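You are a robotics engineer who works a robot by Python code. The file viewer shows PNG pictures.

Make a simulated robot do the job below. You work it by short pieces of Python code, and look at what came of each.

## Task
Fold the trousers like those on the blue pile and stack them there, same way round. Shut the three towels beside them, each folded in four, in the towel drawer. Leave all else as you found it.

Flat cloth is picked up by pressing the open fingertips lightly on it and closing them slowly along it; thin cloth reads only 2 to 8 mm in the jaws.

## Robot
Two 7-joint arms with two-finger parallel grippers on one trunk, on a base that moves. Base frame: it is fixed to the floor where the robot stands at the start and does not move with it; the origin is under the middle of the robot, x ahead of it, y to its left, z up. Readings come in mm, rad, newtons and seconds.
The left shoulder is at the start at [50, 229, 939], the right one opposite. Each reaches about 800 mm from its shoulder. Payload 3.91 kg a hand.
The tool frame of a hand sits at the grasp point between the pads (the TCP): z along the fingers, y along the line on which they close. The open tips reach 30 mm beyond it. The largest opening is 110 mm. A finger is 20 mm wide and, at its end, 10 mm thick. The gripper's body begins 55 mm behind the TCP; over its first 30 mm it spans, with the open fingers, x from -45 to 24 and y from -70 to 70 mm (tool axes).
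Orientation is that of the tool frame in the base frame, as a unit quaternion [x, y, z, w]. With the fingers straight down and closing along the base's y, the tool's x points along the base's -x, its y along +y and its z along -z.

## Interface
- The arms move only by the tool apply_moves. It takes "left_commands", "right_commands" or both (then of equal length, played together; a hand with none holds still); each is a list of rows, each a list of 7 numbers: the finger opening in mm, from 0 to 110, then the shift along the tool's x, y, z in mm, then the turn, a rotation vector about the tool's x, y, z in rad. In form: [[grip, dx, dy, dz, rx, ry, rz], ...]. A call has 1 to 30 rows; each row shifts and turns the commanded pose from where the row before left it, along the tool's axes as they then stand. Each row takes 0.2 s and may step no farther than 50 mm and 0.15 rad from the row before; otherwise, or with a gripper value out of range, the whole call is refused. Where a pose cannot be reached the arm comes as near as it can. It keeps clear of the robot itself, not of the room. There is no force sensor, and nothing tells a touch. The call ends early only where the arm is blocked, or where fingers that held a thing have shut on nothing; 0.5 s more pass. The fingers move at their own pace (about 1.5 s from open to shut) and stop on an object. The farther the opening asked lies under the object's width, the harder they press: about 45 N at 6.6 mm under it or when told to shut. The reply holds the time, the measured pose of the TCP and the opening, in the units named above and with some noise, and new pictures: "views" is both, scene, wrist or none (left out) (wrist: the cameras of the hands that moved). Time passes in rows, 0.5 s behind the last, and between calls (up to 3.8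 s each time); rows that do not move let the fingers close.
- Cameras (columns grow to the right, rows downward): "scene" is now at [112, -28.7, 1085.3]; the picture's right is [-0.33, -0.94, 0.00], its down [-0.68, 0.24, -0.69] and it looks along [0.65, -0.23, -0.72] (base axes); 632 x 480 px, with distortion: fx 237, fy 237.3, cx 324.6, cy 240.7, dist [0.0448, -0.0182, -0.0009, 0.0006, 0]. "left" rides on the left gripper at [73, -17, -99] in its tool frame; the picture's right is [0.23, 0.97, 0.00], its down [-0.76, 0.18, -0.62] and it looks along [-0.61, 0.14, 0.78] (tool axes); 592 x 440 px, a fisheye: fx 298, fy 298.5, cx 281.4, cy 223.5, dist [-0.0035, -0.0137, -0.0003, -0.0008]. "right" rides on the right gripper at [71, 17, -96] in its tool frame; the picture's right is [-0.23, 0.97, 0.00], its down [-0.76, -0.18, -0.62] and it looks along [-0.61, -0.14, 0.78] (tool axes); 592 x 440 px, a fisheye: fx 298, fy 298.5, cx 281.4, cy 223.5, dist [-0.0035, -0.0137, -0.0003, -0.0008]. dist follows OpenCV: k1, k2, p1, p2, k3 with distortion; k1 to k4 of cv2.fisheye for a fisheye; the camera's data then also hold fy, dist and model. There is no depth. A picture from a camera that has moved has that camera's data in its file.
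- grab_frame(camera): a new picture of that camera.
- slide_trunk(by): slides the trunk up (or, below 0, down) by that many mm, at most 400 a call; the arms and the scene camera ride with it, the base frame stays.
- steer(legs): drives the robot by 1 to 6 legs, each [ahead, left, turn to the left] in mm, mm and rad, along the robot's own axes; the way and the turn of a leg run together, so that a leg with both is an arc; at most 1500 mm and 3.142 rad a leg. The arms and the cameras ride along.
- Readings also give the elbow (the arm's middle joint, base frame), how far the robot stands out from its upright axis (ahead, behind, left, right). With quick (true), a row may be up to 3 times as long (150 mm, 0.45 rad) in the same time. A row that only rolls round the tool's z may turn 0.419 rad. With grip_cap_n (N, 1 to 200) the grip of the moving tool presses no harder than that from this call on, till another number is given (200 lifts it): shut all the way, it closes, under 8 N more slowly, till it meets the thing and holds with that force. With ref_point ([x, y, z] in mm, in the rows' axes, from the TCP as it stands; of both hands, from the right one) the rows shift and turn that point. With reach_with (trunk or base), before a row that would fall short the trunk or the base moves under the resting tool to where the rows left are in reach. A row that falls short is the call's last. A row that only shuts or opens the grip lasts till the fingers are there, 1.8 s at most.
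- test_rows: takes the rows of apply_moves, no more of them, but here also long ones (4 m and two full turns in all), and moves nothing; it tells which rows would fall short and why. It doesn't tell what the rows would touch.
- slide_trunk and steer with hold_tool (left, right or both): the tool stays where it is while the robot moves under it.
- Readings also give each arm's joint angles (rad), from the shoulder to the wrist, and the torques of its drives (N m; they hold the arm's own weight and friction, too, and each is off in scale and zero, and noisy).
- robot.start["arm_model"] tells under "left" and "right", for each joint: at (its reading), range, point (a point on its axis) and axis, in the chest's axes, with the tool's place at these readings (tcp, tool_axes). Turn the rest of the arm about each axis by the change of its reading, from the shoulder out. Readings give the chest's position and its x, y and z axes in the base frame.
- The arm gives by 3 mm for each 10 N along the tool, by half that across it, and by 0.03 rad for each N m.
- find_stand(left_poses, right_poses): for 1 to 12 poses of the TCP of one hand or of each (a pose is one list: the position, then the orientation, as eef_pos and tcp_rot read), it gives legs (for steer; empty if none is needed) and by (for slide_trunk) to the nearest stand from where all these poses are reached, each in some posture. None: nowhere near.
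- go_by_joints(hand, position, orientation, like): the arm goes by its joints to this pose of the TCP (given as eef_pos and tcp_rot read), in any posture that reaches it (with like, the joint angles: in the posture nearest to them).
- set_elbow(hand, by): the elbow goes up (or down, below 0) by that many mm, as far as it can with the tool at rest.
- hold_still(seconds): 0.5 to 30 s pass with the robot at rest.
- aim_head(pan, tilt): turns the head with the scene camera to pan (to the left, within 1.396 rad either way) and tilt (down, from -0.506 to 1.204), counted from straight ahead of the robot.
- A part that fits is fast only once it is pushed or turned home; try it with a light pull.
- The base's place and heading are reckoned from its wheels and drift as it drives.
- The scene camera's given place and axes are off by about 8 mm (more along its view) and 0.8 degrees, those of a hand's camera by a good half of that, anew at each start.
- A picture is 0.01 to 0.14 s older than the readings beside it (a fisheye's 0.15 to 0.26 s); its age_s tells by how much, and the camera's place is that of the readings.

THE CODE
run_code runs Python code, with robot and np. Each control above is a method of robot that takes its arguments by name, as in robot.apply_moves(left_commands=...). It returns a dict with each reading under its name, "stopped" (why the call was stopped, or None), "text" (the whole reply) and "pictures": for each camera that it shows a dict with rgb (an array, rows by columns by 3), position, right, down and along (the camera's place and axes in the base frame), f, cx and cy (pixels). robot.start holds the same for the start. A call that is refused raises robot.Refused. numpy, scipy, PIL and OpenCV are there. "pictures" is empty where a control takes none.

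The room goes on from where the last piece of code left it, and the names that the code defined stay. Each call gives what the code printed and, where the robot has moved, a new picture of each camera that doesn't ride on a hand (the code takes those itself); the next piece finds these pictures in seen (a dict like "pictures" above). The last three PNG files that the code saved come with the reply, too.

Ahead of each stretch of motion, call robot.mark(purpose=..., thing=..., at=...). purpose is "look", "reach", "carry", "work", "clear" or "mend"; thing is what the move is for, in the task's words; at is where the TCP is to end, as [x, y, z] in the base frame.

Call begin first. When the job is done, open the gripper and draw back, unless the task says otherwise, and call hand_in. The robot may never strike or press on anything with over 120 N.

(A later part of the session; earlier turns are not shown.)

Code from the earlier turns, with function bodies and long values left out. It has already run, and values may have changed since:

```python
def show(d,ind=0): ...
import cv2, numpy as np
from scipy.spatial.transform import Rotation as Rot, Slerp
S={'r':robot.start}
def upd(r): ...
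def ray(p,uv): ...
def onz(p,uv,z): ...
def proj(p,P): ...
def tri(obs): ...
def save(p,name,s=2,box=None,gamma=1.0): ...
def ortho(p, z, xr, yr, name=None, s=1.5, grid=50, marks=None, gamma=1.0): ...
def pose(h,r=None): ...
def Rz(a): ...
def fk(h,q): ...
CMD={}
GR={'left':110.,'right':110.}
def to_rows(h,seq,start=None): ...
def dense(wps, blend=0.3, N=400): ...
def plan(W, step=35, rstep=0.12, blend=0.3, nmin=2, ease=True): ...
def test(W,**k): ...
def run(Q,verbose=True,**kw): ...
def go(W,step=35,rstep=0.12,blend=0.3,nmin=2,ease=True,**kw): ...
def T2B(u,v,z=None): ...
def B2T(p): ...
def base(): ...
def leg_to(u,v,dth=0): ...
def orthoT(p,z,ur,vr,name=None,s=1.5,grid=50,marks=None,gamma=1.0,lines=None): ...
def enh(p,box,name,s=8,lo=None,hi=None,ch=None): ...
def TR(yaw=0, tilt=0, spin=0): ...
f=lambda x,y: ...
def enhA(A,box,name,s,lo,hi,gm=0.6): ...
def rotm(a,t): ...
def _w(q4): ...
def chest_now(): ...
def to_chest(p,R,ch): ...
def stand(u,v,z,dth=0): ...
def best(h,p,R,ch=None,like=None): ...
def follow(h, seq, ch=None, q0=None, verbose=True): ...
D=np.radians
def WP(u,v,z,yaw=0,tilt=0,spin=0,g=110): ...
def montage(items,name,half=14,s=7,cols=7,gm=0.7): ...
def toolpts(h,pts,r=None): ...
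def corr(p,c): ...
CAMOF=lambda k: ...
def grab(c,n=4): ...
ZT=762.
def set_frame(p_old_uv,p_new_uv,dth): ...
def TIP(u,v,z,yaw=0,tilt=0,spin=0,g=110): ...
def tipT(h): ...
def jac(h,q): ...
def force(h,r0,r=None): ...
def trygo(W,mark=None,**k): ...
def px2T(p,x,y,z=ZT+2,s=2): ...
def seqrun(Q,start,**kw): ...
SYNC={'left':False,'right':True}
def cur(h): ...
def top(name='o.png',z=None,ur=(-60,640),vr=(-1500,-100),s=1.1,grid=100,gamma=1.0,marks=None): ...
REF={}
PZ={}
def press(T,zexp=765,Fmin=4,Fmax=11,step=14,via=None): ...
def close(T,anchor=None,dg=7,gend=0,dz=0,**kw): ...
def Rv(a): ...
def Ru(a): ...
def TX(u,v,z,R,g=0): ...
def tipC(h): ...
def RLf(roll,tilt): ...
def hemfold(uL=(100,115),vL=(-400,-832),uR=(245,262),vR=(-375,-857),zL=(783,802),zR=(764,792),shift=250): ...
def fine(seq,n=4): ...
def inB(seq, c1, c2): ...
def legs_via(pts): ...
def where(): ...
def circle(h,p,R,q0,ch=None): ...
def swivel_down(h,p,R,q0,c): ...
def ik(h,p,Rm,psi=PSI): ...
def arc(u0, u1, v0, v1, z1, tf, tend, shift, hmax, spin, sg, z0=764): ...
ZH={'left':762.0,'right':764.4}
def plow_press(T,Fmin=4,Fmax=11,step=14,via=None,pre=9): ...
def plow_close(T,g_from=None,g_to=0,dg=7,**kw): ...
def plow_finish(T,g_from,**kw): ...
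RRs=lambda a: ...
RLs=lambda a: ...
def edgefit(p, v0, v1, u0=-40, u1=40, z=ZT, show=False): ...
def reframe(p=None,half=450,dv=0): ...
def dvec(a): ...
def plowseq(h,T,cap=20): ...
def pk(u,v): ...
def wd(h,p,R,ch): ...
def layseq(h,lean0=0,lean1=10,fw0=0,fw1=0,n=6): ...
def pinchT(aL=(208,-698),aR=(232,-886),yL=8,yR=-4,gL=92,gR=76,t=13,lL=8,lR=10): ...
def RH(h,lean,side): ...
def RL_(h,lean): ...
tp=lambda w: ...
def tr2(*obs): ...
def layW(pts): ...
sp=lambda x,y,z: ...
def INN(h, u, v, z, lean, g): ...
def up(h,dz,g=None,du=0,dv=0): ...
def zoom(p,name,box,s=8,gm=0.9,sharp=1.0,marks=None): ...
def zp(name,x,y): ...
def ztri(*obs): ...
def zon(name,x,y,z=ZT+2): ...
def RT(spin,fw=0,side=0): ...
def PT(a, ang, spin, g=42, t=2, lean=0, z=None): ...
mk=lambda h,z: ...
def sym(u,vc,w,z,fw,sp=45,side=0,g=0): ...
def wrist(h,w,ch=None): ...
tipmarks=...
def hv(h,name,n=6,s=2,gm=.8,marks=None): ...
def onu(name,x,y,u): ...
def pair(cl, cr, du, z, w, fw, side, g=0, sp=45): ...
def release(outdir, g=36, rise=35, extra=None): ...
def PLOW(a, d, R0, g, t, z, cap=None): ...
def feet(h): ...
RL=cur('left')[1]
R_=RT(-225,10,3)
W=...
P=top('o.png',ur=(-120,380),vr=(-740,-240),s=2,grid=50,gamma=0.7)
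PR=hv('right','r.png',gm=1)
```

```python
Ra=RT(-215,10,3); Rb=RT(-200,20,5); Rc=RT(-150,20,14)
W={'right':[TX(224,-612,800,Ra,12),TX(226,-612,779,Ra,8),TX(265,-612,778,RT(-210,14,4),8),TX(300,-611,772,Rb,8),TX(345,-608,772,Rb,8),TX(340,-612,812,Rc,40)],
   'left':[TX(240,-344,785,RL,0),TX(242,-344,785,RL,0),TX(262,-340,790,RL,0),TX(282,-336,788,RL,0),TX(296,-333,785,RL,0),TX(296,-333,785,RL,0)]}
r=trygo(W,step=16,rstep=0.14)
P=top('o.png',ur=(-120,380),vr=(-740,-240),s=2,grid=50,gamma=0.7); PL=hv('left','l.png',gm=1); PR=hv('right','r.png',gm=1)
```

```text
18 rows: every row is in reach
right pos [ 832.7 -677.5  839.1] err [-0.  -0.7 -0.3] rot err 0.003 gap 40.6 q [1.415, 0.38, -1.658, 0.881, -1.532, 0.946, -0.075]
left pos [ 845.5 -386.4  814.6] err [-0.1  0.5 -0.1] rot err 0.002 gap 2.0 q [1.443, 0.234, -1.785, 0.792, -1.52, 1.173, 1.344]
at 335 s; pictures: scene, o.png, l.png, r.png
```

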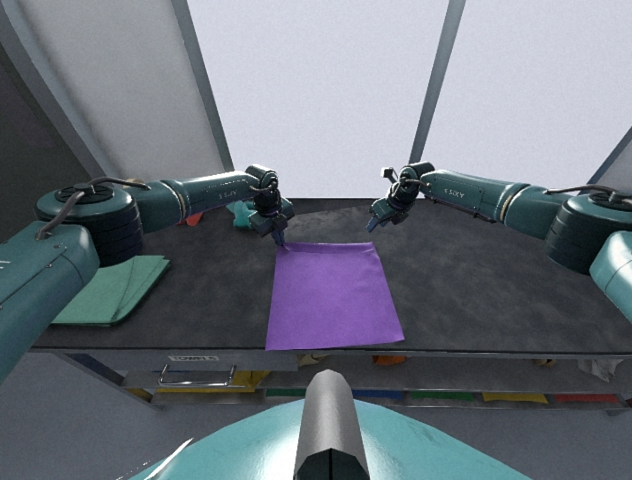

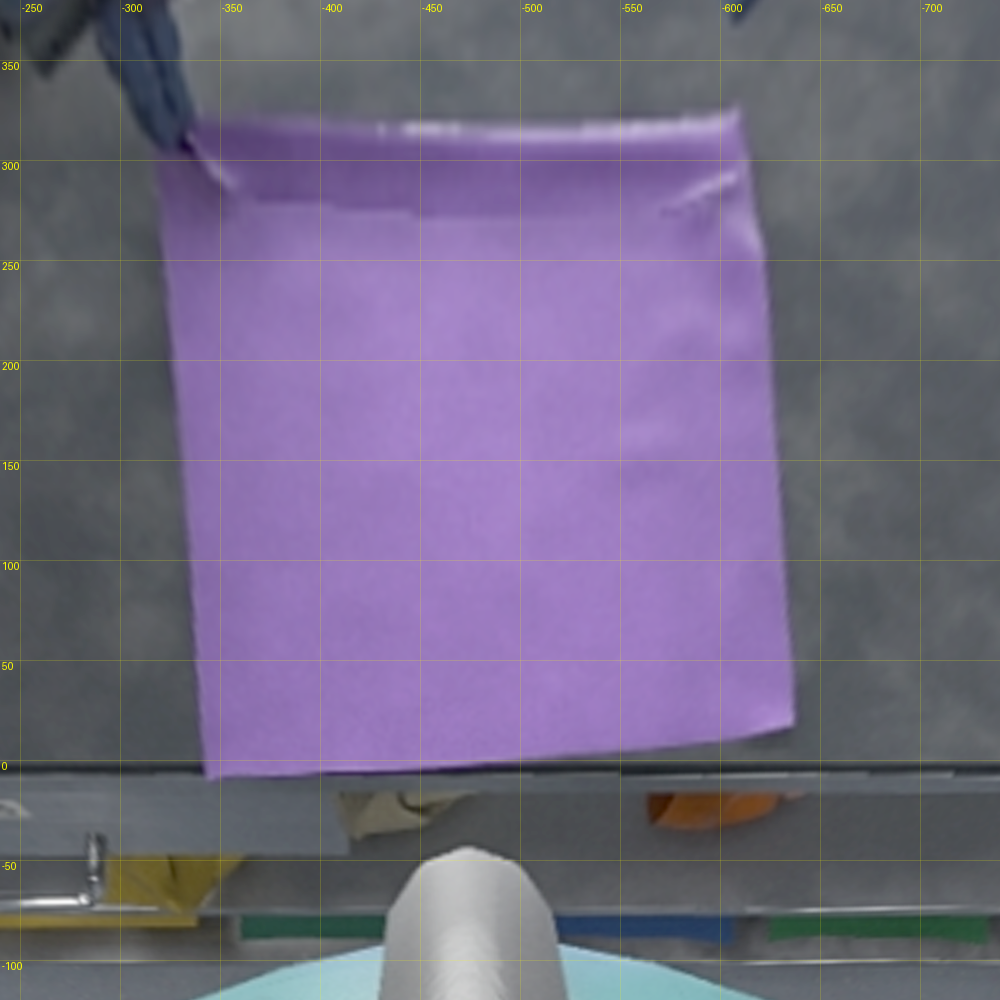

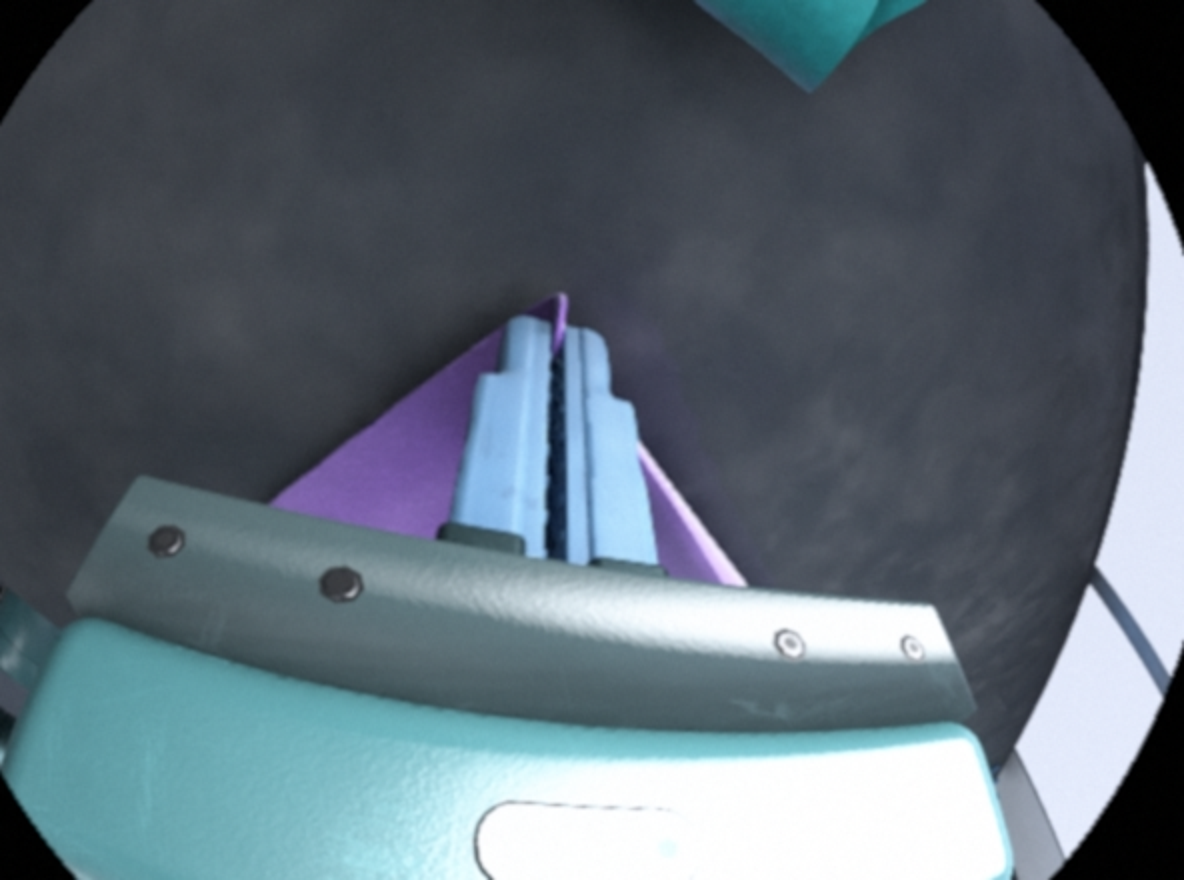

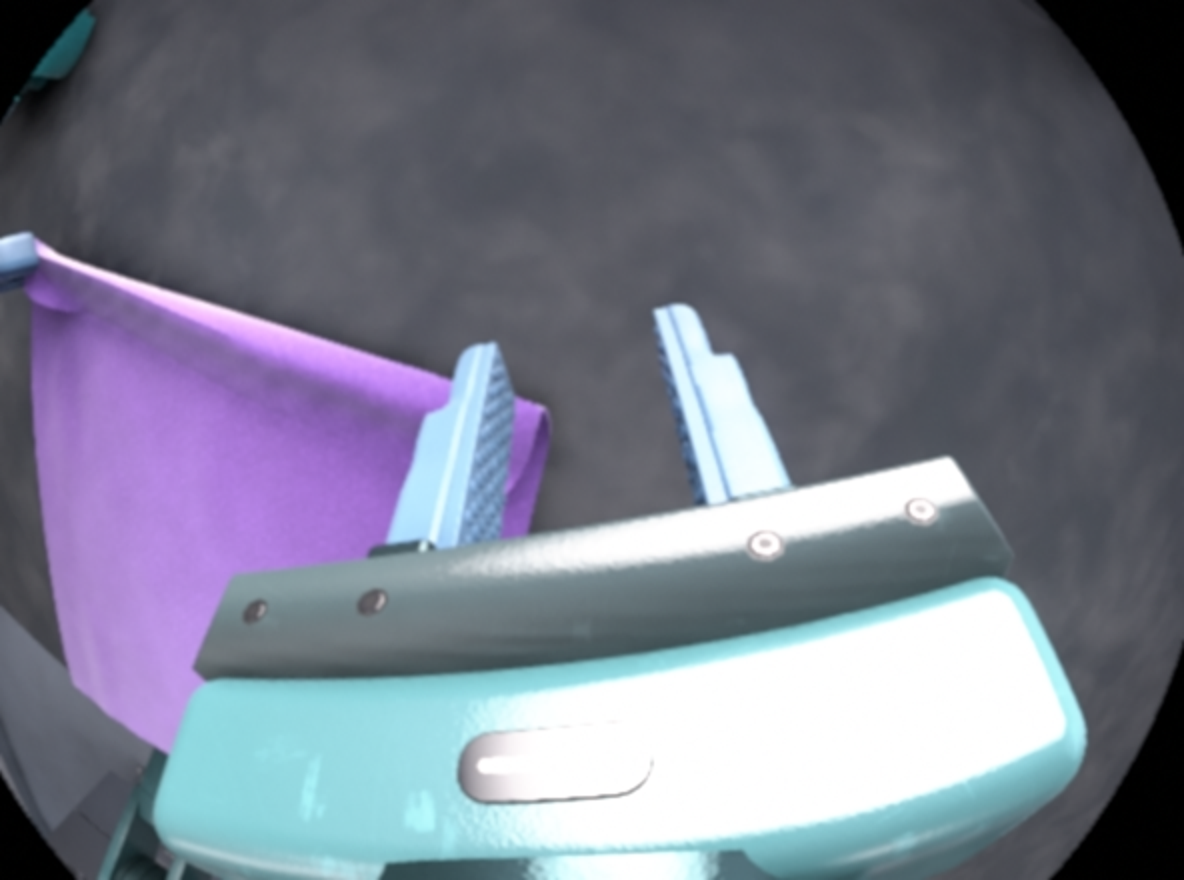

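```python
def CL_(a,ang,spin,g,lean,z):
    # leaning clamp: inner pad edge at a, height z; the wrist leans toward the outer finger, which so stands lower
    d=dvec(ang); dB=np.r_[T2B(*d)-T2B(0,0),0]; R0=TR(0,0,D(spin)); R=Rot.from_rotvec(np.cross([0,0,1.],dB)*D(lean))*R0
    sy=np.sign(R0.apply([0,1,0])@dB)
    return (T2B(a[0],a[1],z)-R.apply([0,-sy*max(g,3)/2,30.]),R,g)
ZH['right']=763.5
T={'right':PT((32,-619),-130,-220,g=34,t=1.4)}
aL=(8,-355)
for h in ('left','right'): SYNC[h]=True
RL=cur('left')[1]
r=go({'left':[TX(296,-333,775,RL,0)]},step=12,nmin=1,ease=False,verbose=False)
W={'left':[TX(296,-333,777,RL,26),TX(280,-330,830,RL,34),CL_((90,-350),150,240,34,10,830),CL_(aL,160,250,34,18,795)],
   'right':[up('right',0),up('right',15,du=-30),TX(130,-625,830,RT(-200,5,5),34),mk('right',795)]}
robot.mark(purpose='mend',thing='purple towel',at=[float(x) for x in mk('right',765)[0]])
r=trygo(W,step=38,rstep=0.14)
def fmarks(a,ang,g):
    a=np.array(a,float); d=np.array(dvec(ang)); n=np.array([-d[1],d[0]])
    return [(*(a+k*d+j*n),ZT+1.5) for k in (0,g) for j in (-10,10)]
PL=hv('left','l.png',gm=1,marks=fmarks(aL,160,32)); PR=hv('right','r.png',gm=1,marks=tipmarks('right'))
```

```text
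13 rows: every row is in reach
left pos [ 540.2 -347.7  817.4] err [ 0.3 -0.2 -0.9] rot err 0.004 gap 34.3 q [1.389, 0.784, -1.904, 2.368, -2.318, 1.279, 2.953]
right pos [ 525.5 -634.8  824.1] err [-0.3  0.9 -0.5] rot err 0.011 gap 34.7 q [1.538, 0.805, -1.909, 2.126, -1.805, 1.267, 2.075]
at 338 s; pictures: scene, l.png, r.png
```

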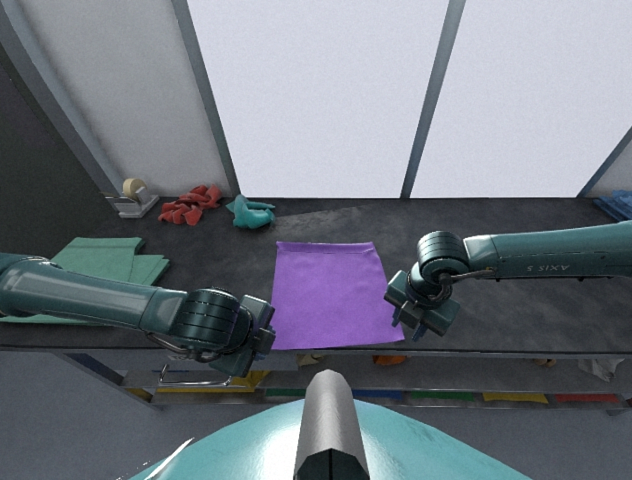

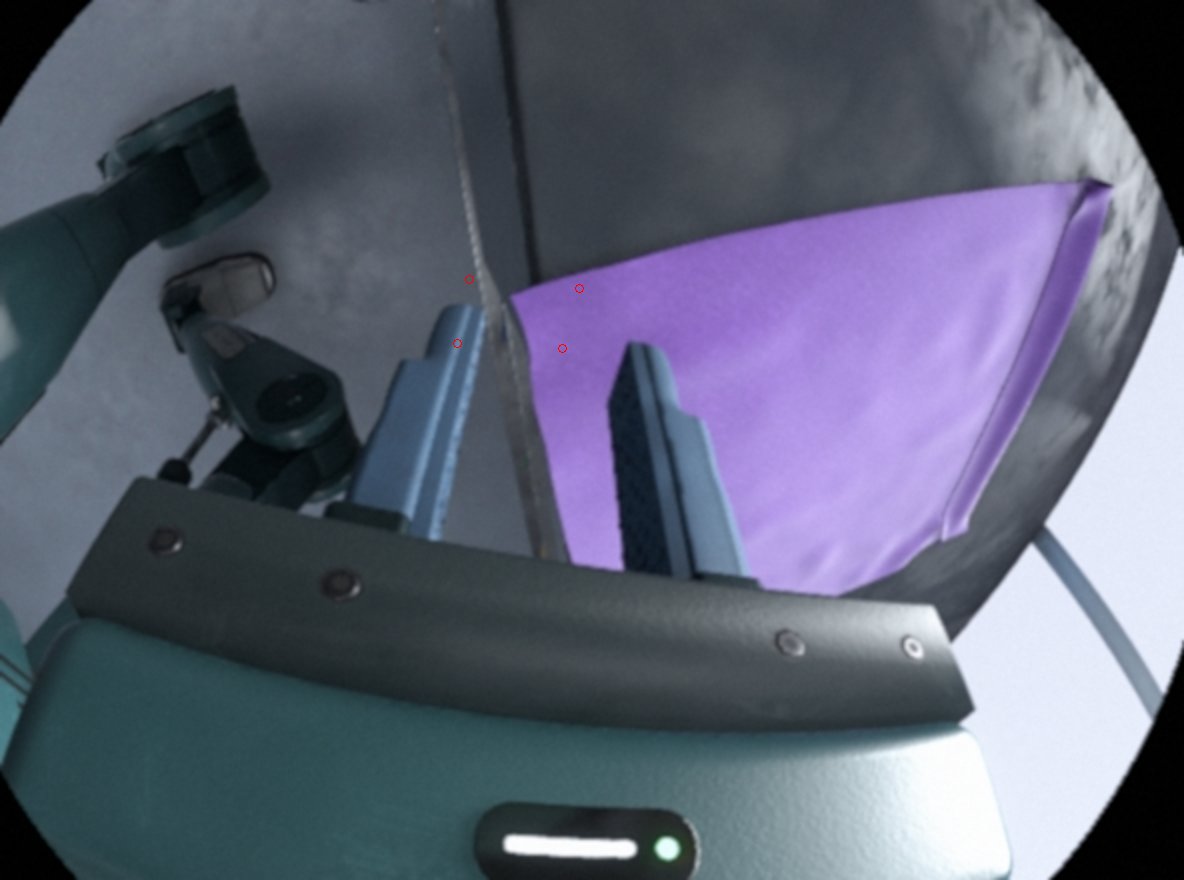

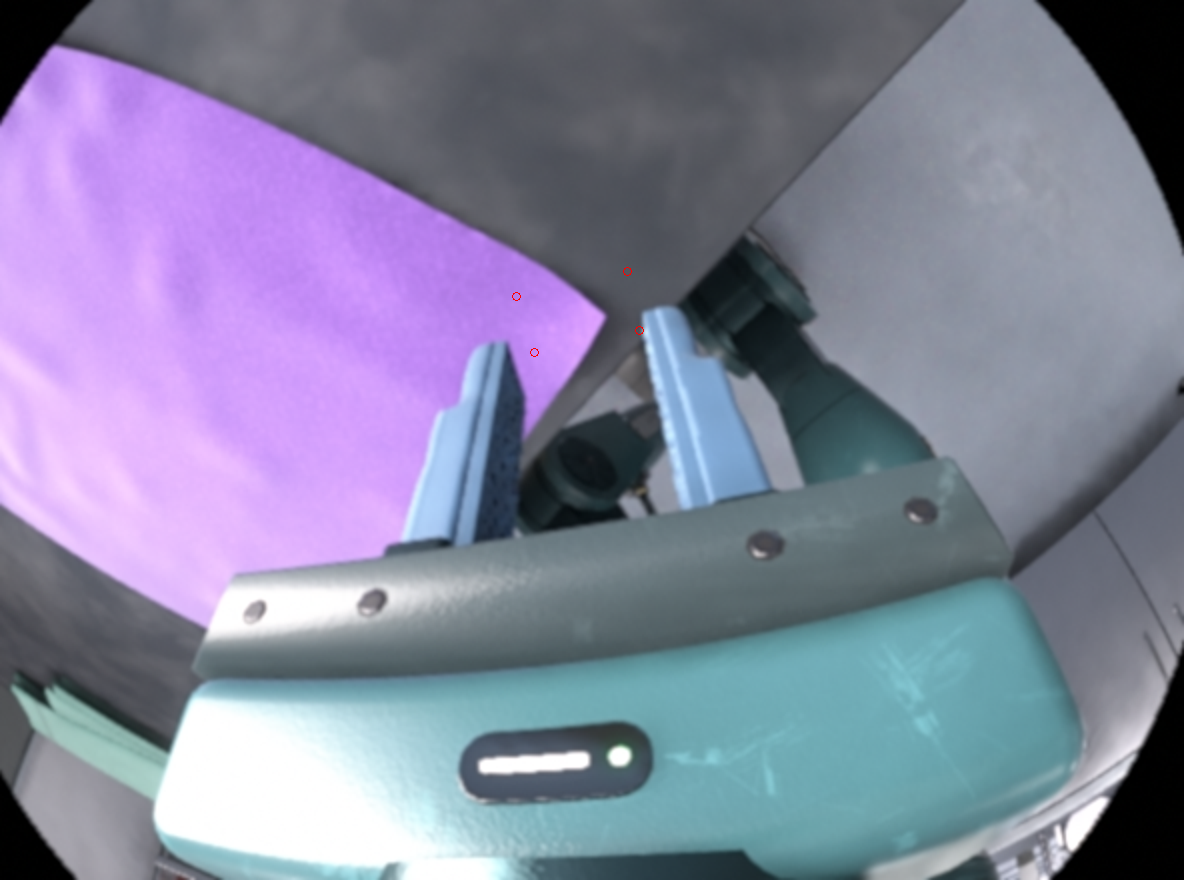

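```python
def pinch2(F,gs,pre=6,dz0=-3.5,Fmin=4,Fmax=13,cap=22,lift=None,dg=7):
    # F[h](g,dz) gives the pose with the inner finger dz above its contact height
    for h in F: SYNC[h]=True
    W={h:[F[h](gs[h],pre)] for h in F}
    r=test({h:[F[h](gs[h],pre),F[h](gs[h],dz0),F[h](0,dz0)] for h in F},step=14)
    if 'every row is in reach' not in r['text']: raise Exception('not in reach')
    r0=go(W,step=18,verbose=False)
    for h in F: SYNC[h]=False; REF[h]=r0; PZ[h]=dz0
    todo=list(F)
    for it in range(4):
        go({h:[F[h](gs[h],PZ[h])] for h in todo},nmin=2 if it==0 else 1,ease=False,verbose=False); nt=[]
        for h in todo:
            f=force(h,r0); print(h,'dz',PZ[h],'lag',np.round(pose(h)[0]-CMD[h][0],1),f)
            if f[2]<Fmin: PZ[h]-=3 if f[2]<1.5 else 1.5; nt.append(h)
            elif f[2]>Fmax: PZ[h]+=min((f[2]-8)/2.5,6); nt.append(h)
        todo=nt
        if not todo: break
    n=int(np.ceil(max(gs.values())/dg)); lift=lift or {}
    def mkq(h,g): return F[h](g,PZ[h]+lift.get(h,0)*np.clip((16-g)/12,0,1))
    Q={h:[mkq(h,gs[h]*(1-k/n)) for k in list(range(1,n+1))+[n]] for h in F}
    r=seqrun(Q,{h:cur(h) for h in F},grip_cap_n=cap)
    if r['stopped']:
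        for h in ('left','right'): CMD[h]=pose(h)
        r=seqrun({h:Q[h][-2:] for h in F},{h:cur(h) for h in F})
    for h in F: print(h,'tip',tipC(h),force(h,REF[h]),'gap',r[h+'_finger_gap'])
    return r
def Fplow(h,a,ang,spin,t=1.2,lean=0,zc=None):
    P_=PT(a,ang,spin,t=t,lean=lean); return lambda g,dz:PLOW(P_['a'],P_['d'],P_['R'],g,t,(zc or ZH[h]+min(t,2.4))+dz)
def Fclamp(h,a,ang,spin,lean,zc=None): return lambda g,dz:CL_(a,ang,spin,g,lean,(zc or ZH[h]+1.2)+dz)
r=pinch2({'left':Fclamp('left',(9,-353),152,242,18),'right':Fplow('right',(30,-621),-130,-220,t=1.2)},{'left':34,'right':34},lift={'left':5})
PL=hv('left','l.png',gm=1); PR=hv('right','r.png',gm=1)
```

```text
5 rows: every row is in reach
left dz -3.5 lag [-0.2  0.2  3.2] [-1.1  2.4  8.9]
right dz -3.5 lag [0.1 0.2 2.8] [-0.  -1.   5.4]
left tip [-6.000e-01 -3.491e+02  7.610e+02] [-15.1   7.8  -5.8] gap 12.9
right tip [  29.  -621.5  764. ] [-0.6 -1.2  2.2] gap 2.0
at 342 s; pictures: scene, l.png, r.png
```

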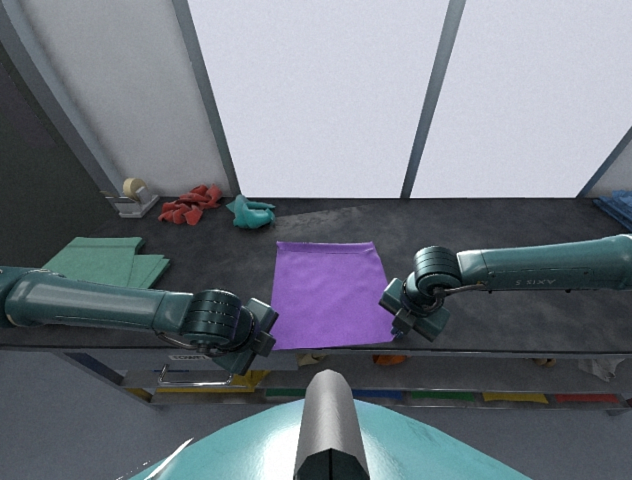

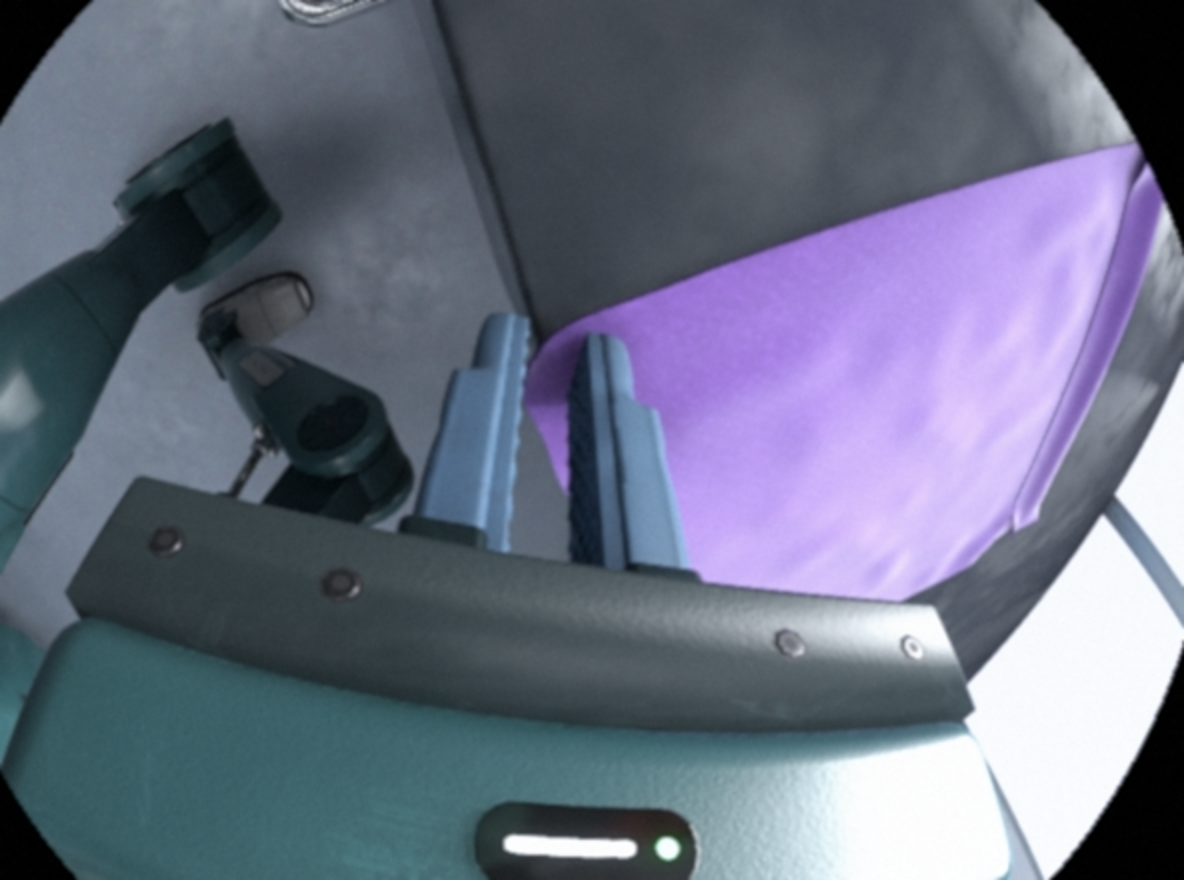

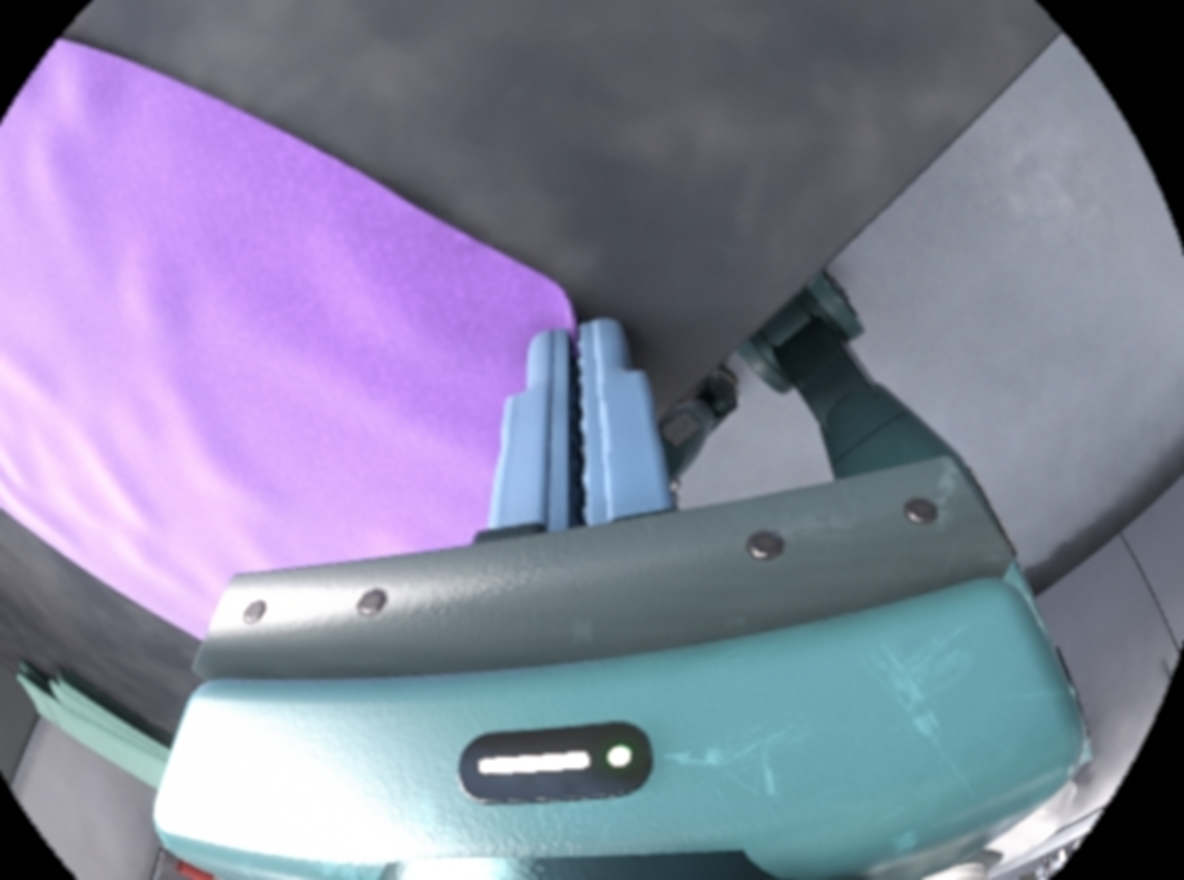

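```python
import inspect
print(tipC('left'),tipC('right'),S['r']['left_finger_gap'],GR, where())
pl=hv('left','l.png'); pr=hv('right','r.png'); ps=grab('scene',6); zoom(ps,'s.png',(120,250,460,480),s=4)
print(force('left',REF['left']))
```

```text
[-6.000e-01 -3.491e+02  7.610e+02] [  29.  -621.5  764. ] 12.9 {'left': 0.0, 'right': 0.0} [-3.4190e+02 -4.7160e+02  3.0000e-01  1.1186e+03]
[-15.1   7.8  -5.8]
at 342 s; pictures: l.png, r.png, s.png
```

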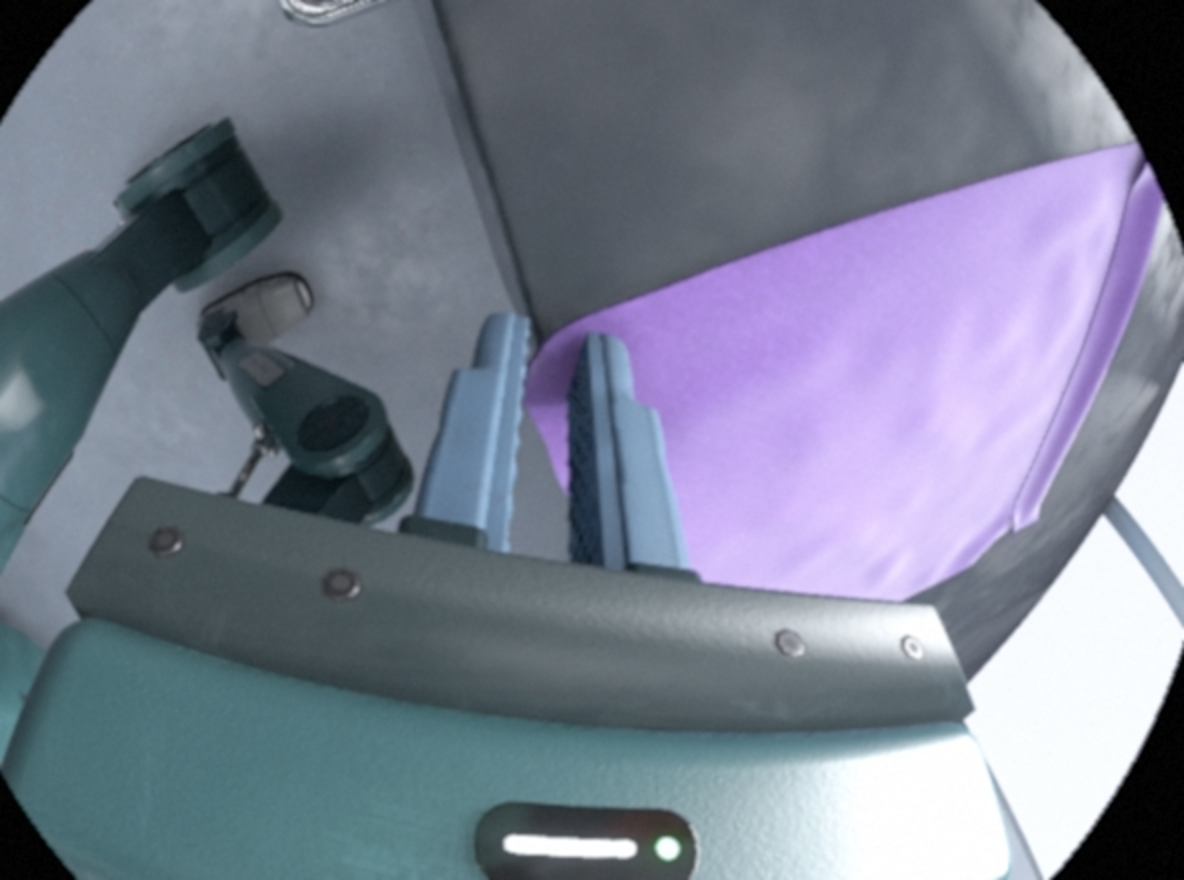

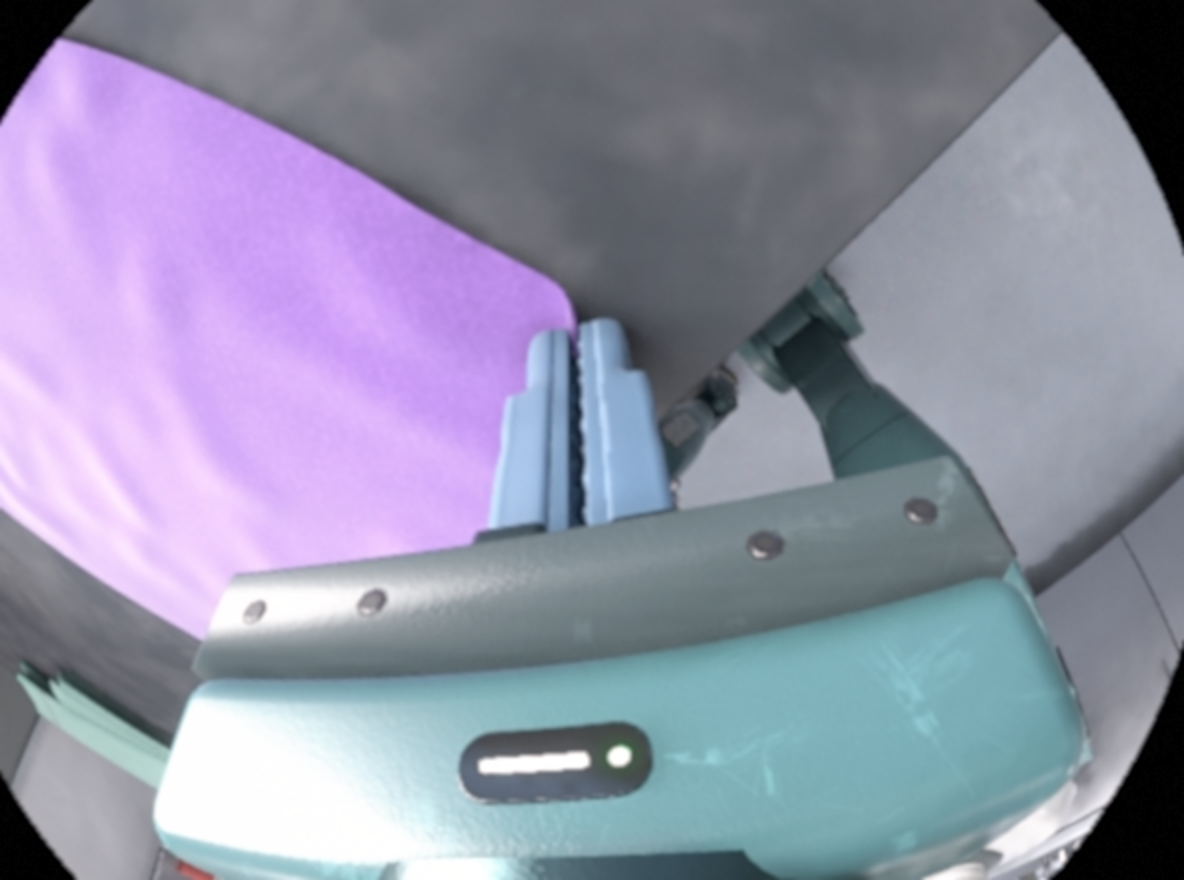

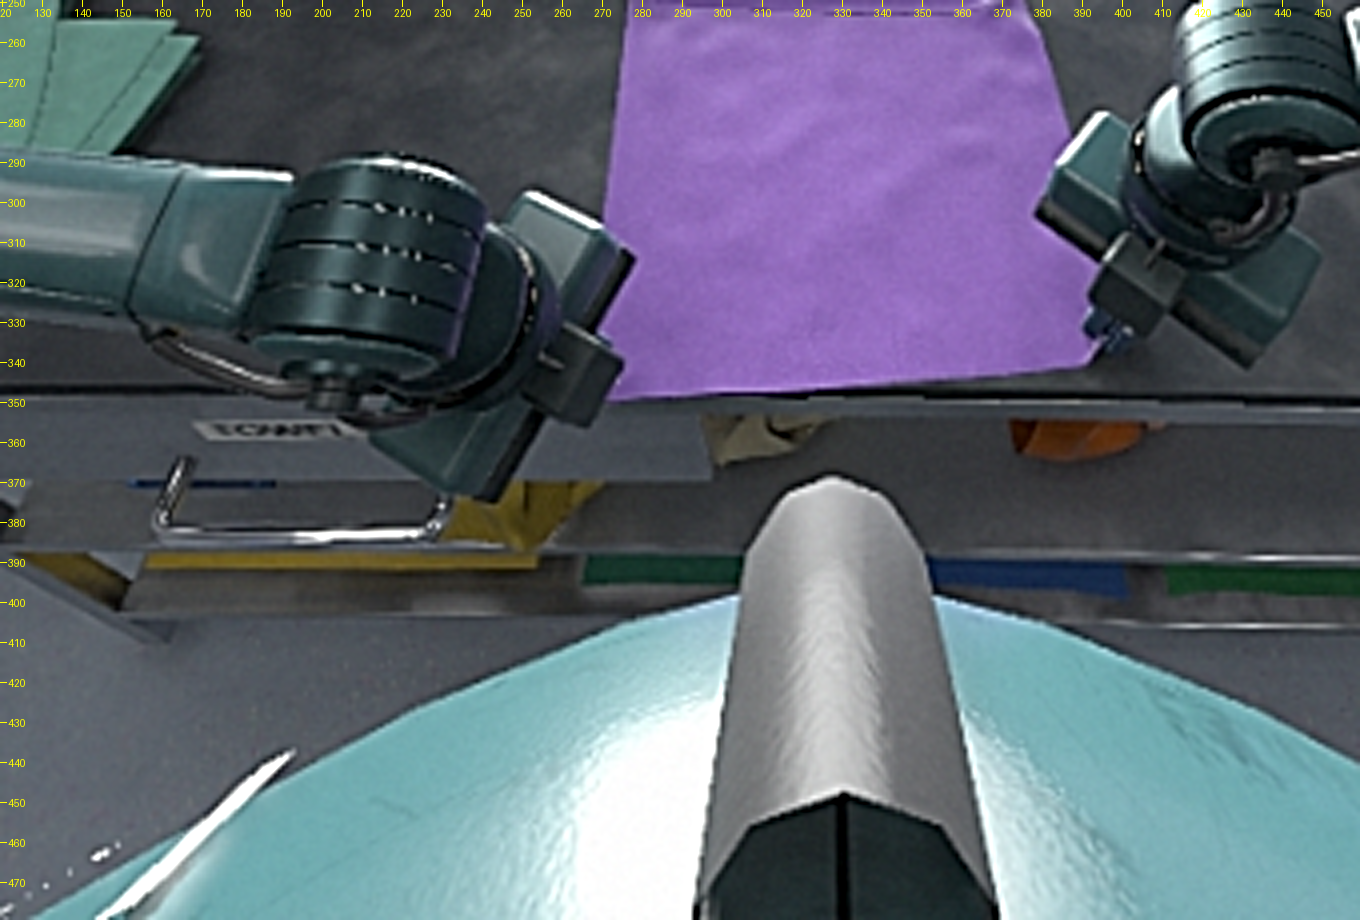

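```python
p,R=pose('left'); 
d=np.array(dvec(152)); a=tipC('left')[:2]-d*6.45*np.cos(D(18)); print(a)
seq=[CL_(a,152,242,13.5,13,762.5),CL_(a,152,242,13.5,6,761.5),CL_(a,152,242,13.5,0,760.5),CL_(a,152,242,9,1,760.3),CL_(a,152,242,4.5,2,760.5),CL_(a,152,242,0,3,761.5),CL_(a,152,242,0,3,762.5)]
st={'left':cur('left')}
rows=to_rows('left',seq,st['left']); print(np.round(rows,2))
r=robot.test_rows(left_commands=rows); print(r['text'])
if 'every row is in reach' in r['text']:
    robot.mark(purpose='mend',thing='purple towel',at=[float(x) for x in seq[-1][0]])
    r=seqrun({'left':seq},st)
    print(tipC('left'),r['left_finger_gap'],force('left',REF['left']))
    pl=hv('left','l.png')
```

```text
[   4.81627825 -351.97988623]
[[13.5  -1.06 -7.26  0.33  0.09  0.    0.  ]
 [13.5   0.    3.48  0.38  0.12  0.   -0.  ]
 [13.5   0.    3.07  0.45  0.1   0.    0.  ]
 [ 9.   -0.    1.73  0.28 -0.02 -0.    0.  ]
 [ 4.5   0.    1.73 -0.16 -0.02 -0.   -0.  ]
 [ 0.    0.    0.26 -0.97 -0.02 -0.    0.  ]
 [ 0.   -0.    0.05 -1.    0.    0.    0.  ]]
every row is in reach
[   3.5 -351.8  763. ] 1.6 [-0.5 -0.9 -2.3]
at 344 s; pictures: scene, l.png
```

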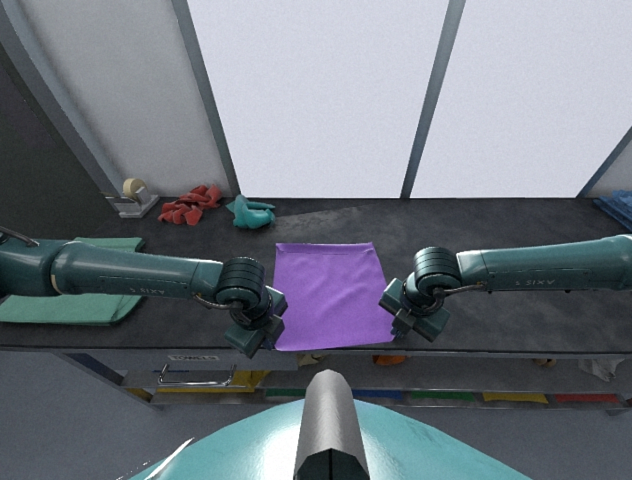

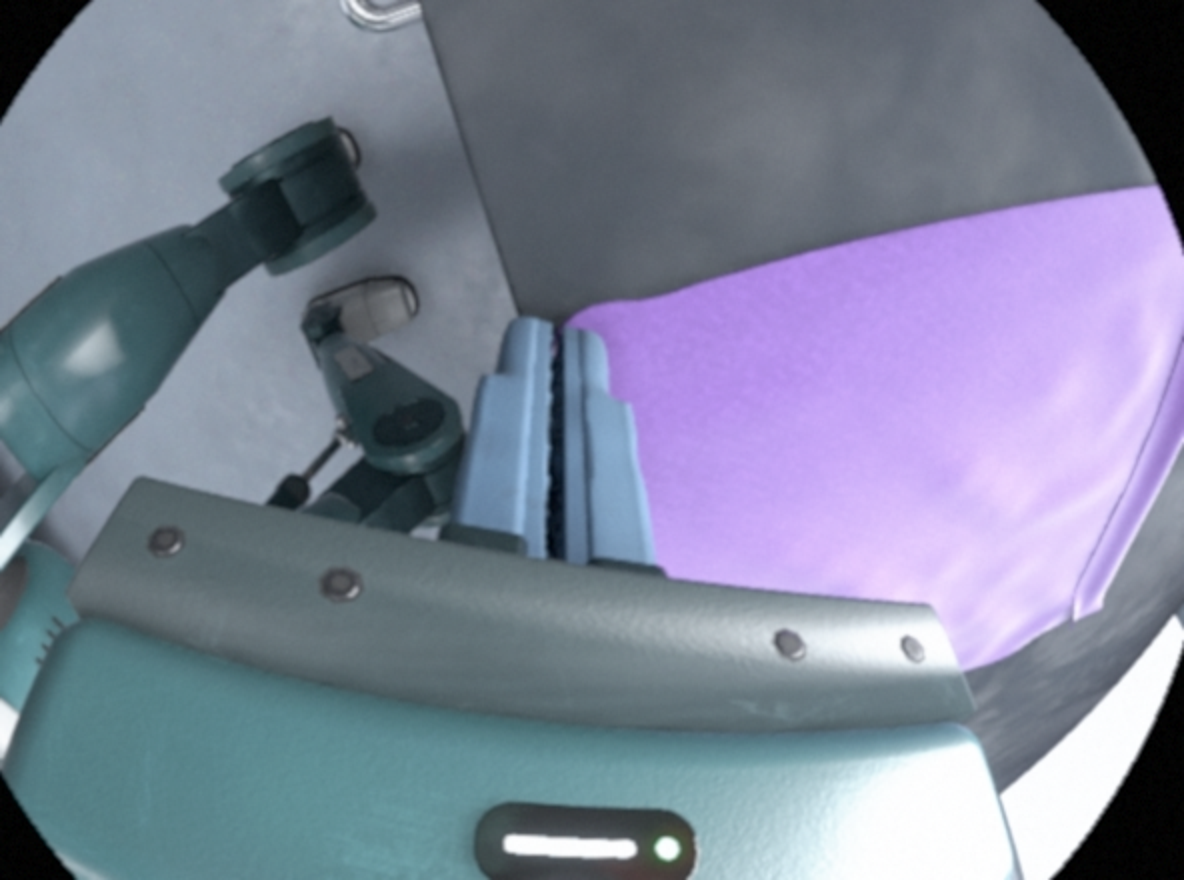

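```python
vc=-484
def both(*ds): return {h:[d[h] for d in ds] for h in ('left','right')}
W=both({h:up(h,45,0) for h in ('left','right')}, sym(5,vc,270,900,5), sym(-20,vc,272,1005,5))
r=trygo(W,mark=('work','purple towel'),step=40)
if r is not None:
    print(r['left_finger_gap'],r['right_finger_gap'])
    pl=hv('left','l.png',s=1.3); pr=hv('right','r.png',s=1.3)
```

```text
8 rows: every row is in reach
left pos [ 532.7 -348.8 1034.8] err [-0.3 -0.8 -0.1] rot err 0.003 gap 2.0 q [1.869, 0.721, -1.473, 2.265, -1.295, 1.649, 2.344]
right pos [ 485.4 -615.6 1035.8] err [0.  0.2 0.9] rot err 0.008 gap 2.0 q [1.969, 0.845, -1.571, 2.307, -1.26, 1.6, 2.255]
2.0 2.0
at 346 s; pictures: scene, l.png, r.png
```

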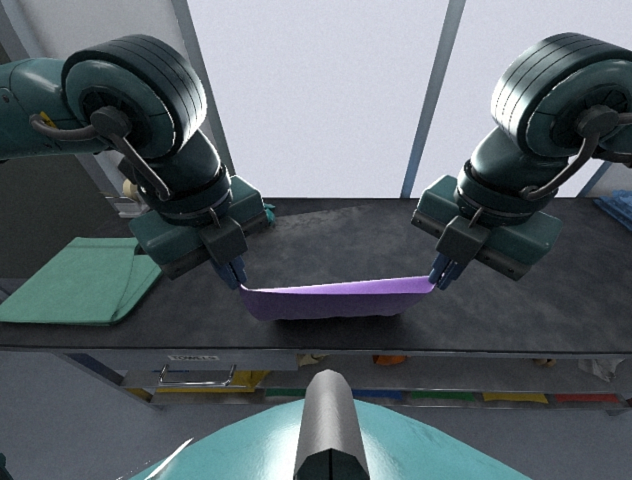

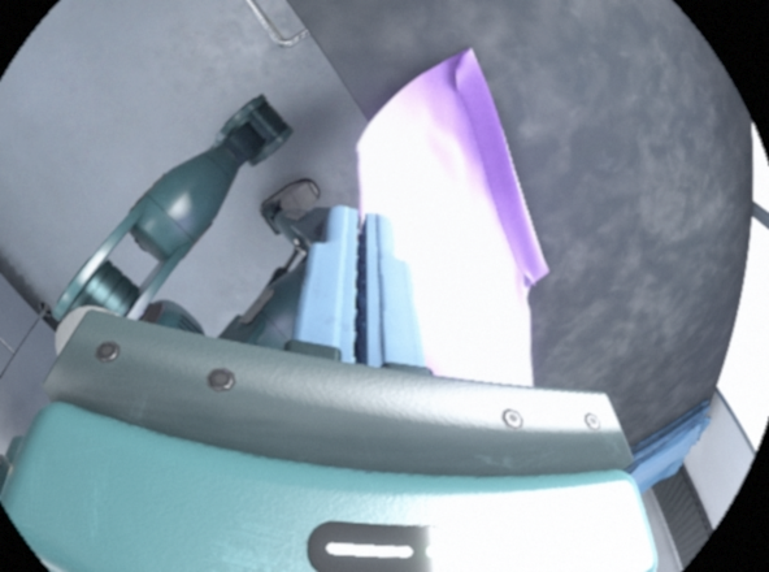

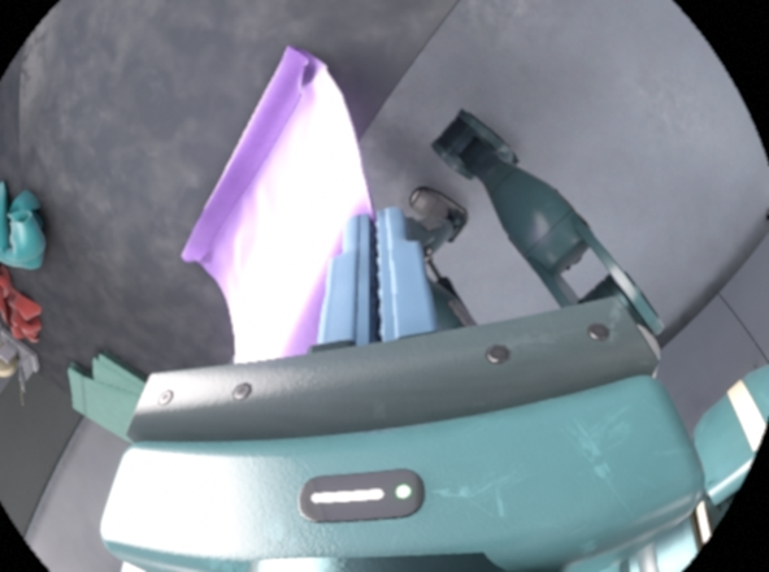

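```python
robot.mark(purpose='work',thing='purple towel',at=[float(x) for x in pose('left')[0]+[0,0,120]])
r=upd(robot.slide_trunk(by=120))
for h in ('left','right'): CMD[h]=pose(h)
print(where(),tipC('left'),tipC('right'),r['left_finger_gap'],r['right_finger_gap'])
pl=hv('left','l.png',s=1.5,gm=1.0); pr=hv('right','r.png',s=1.5,gm=1.0)
```

```text
[-3.4190e+02 -4.7160e+02  3.0000e-01  1.2392e+03] [ -20.  -348.3 1124.1] [ -19.6 -619.5 1124.7] 2.0 2.0
at 349 s; pictures: scene, l.png, r.png
```

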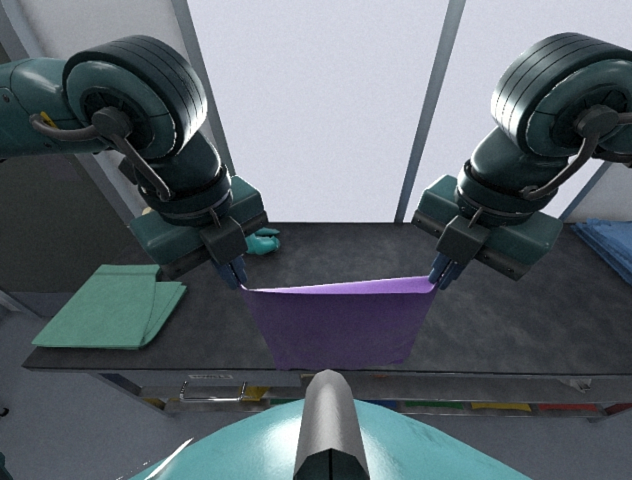

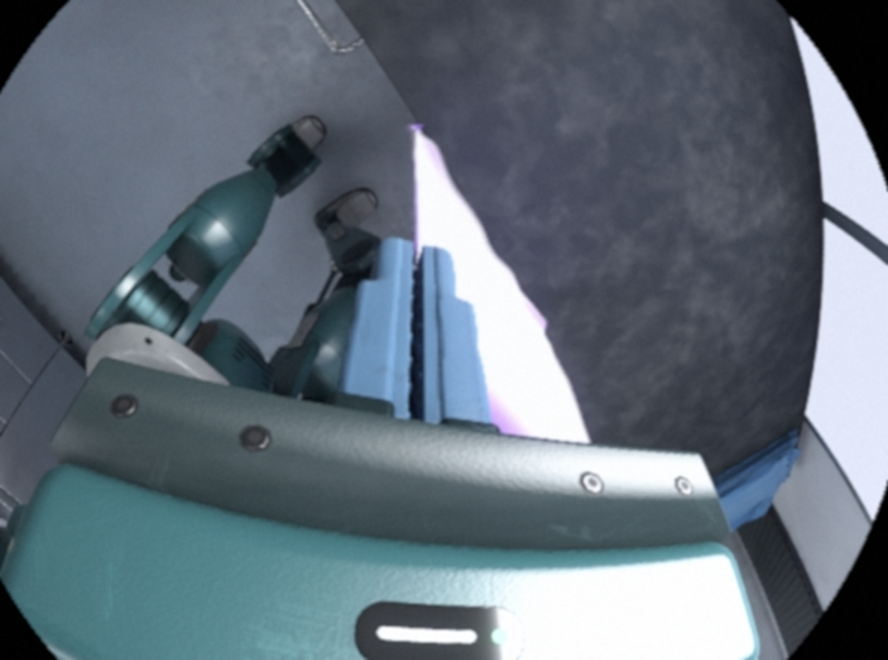

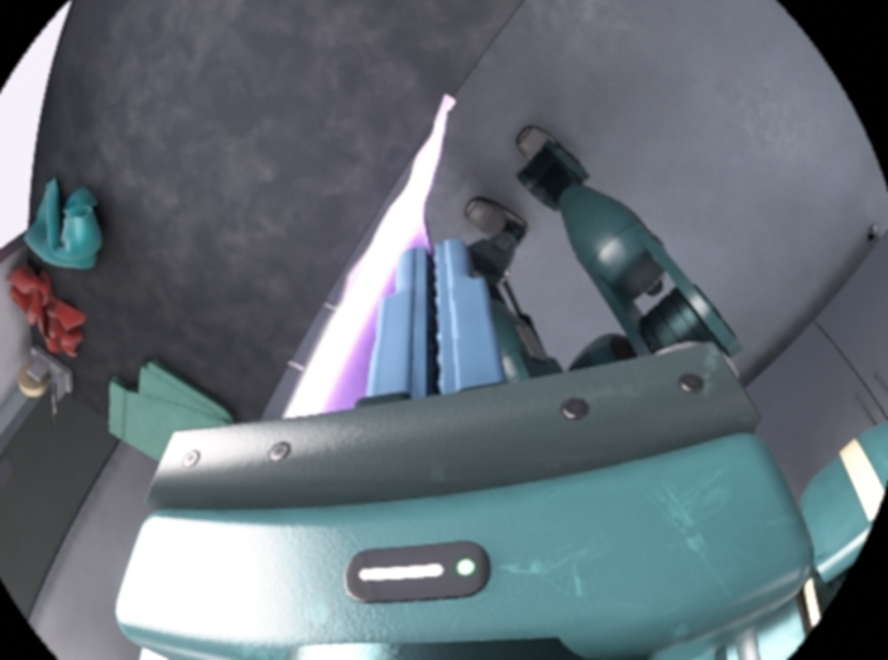

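```python
ps=grab('scene',8); zoom(ps,'s.png',(220,260,460,390),s=6,gm=0.7)
zoom(pl,'l.png',(230,50,400,260),s=5,gm=1.6); zoom(pr,'r.png',(180,40,340,270),s=5,gm=1.6)
print(onu('s.png',(276.5-220)*6,(368.5-260)*6,-20),onu('s.png',(408.5-220)*6,(362.5-260)*6,-20))
```

```text
[ -20.  -359.3  817.8] [ -20.  -640.5  860.8]
at 350 s; pictures: s.png, l.png, r.png
```

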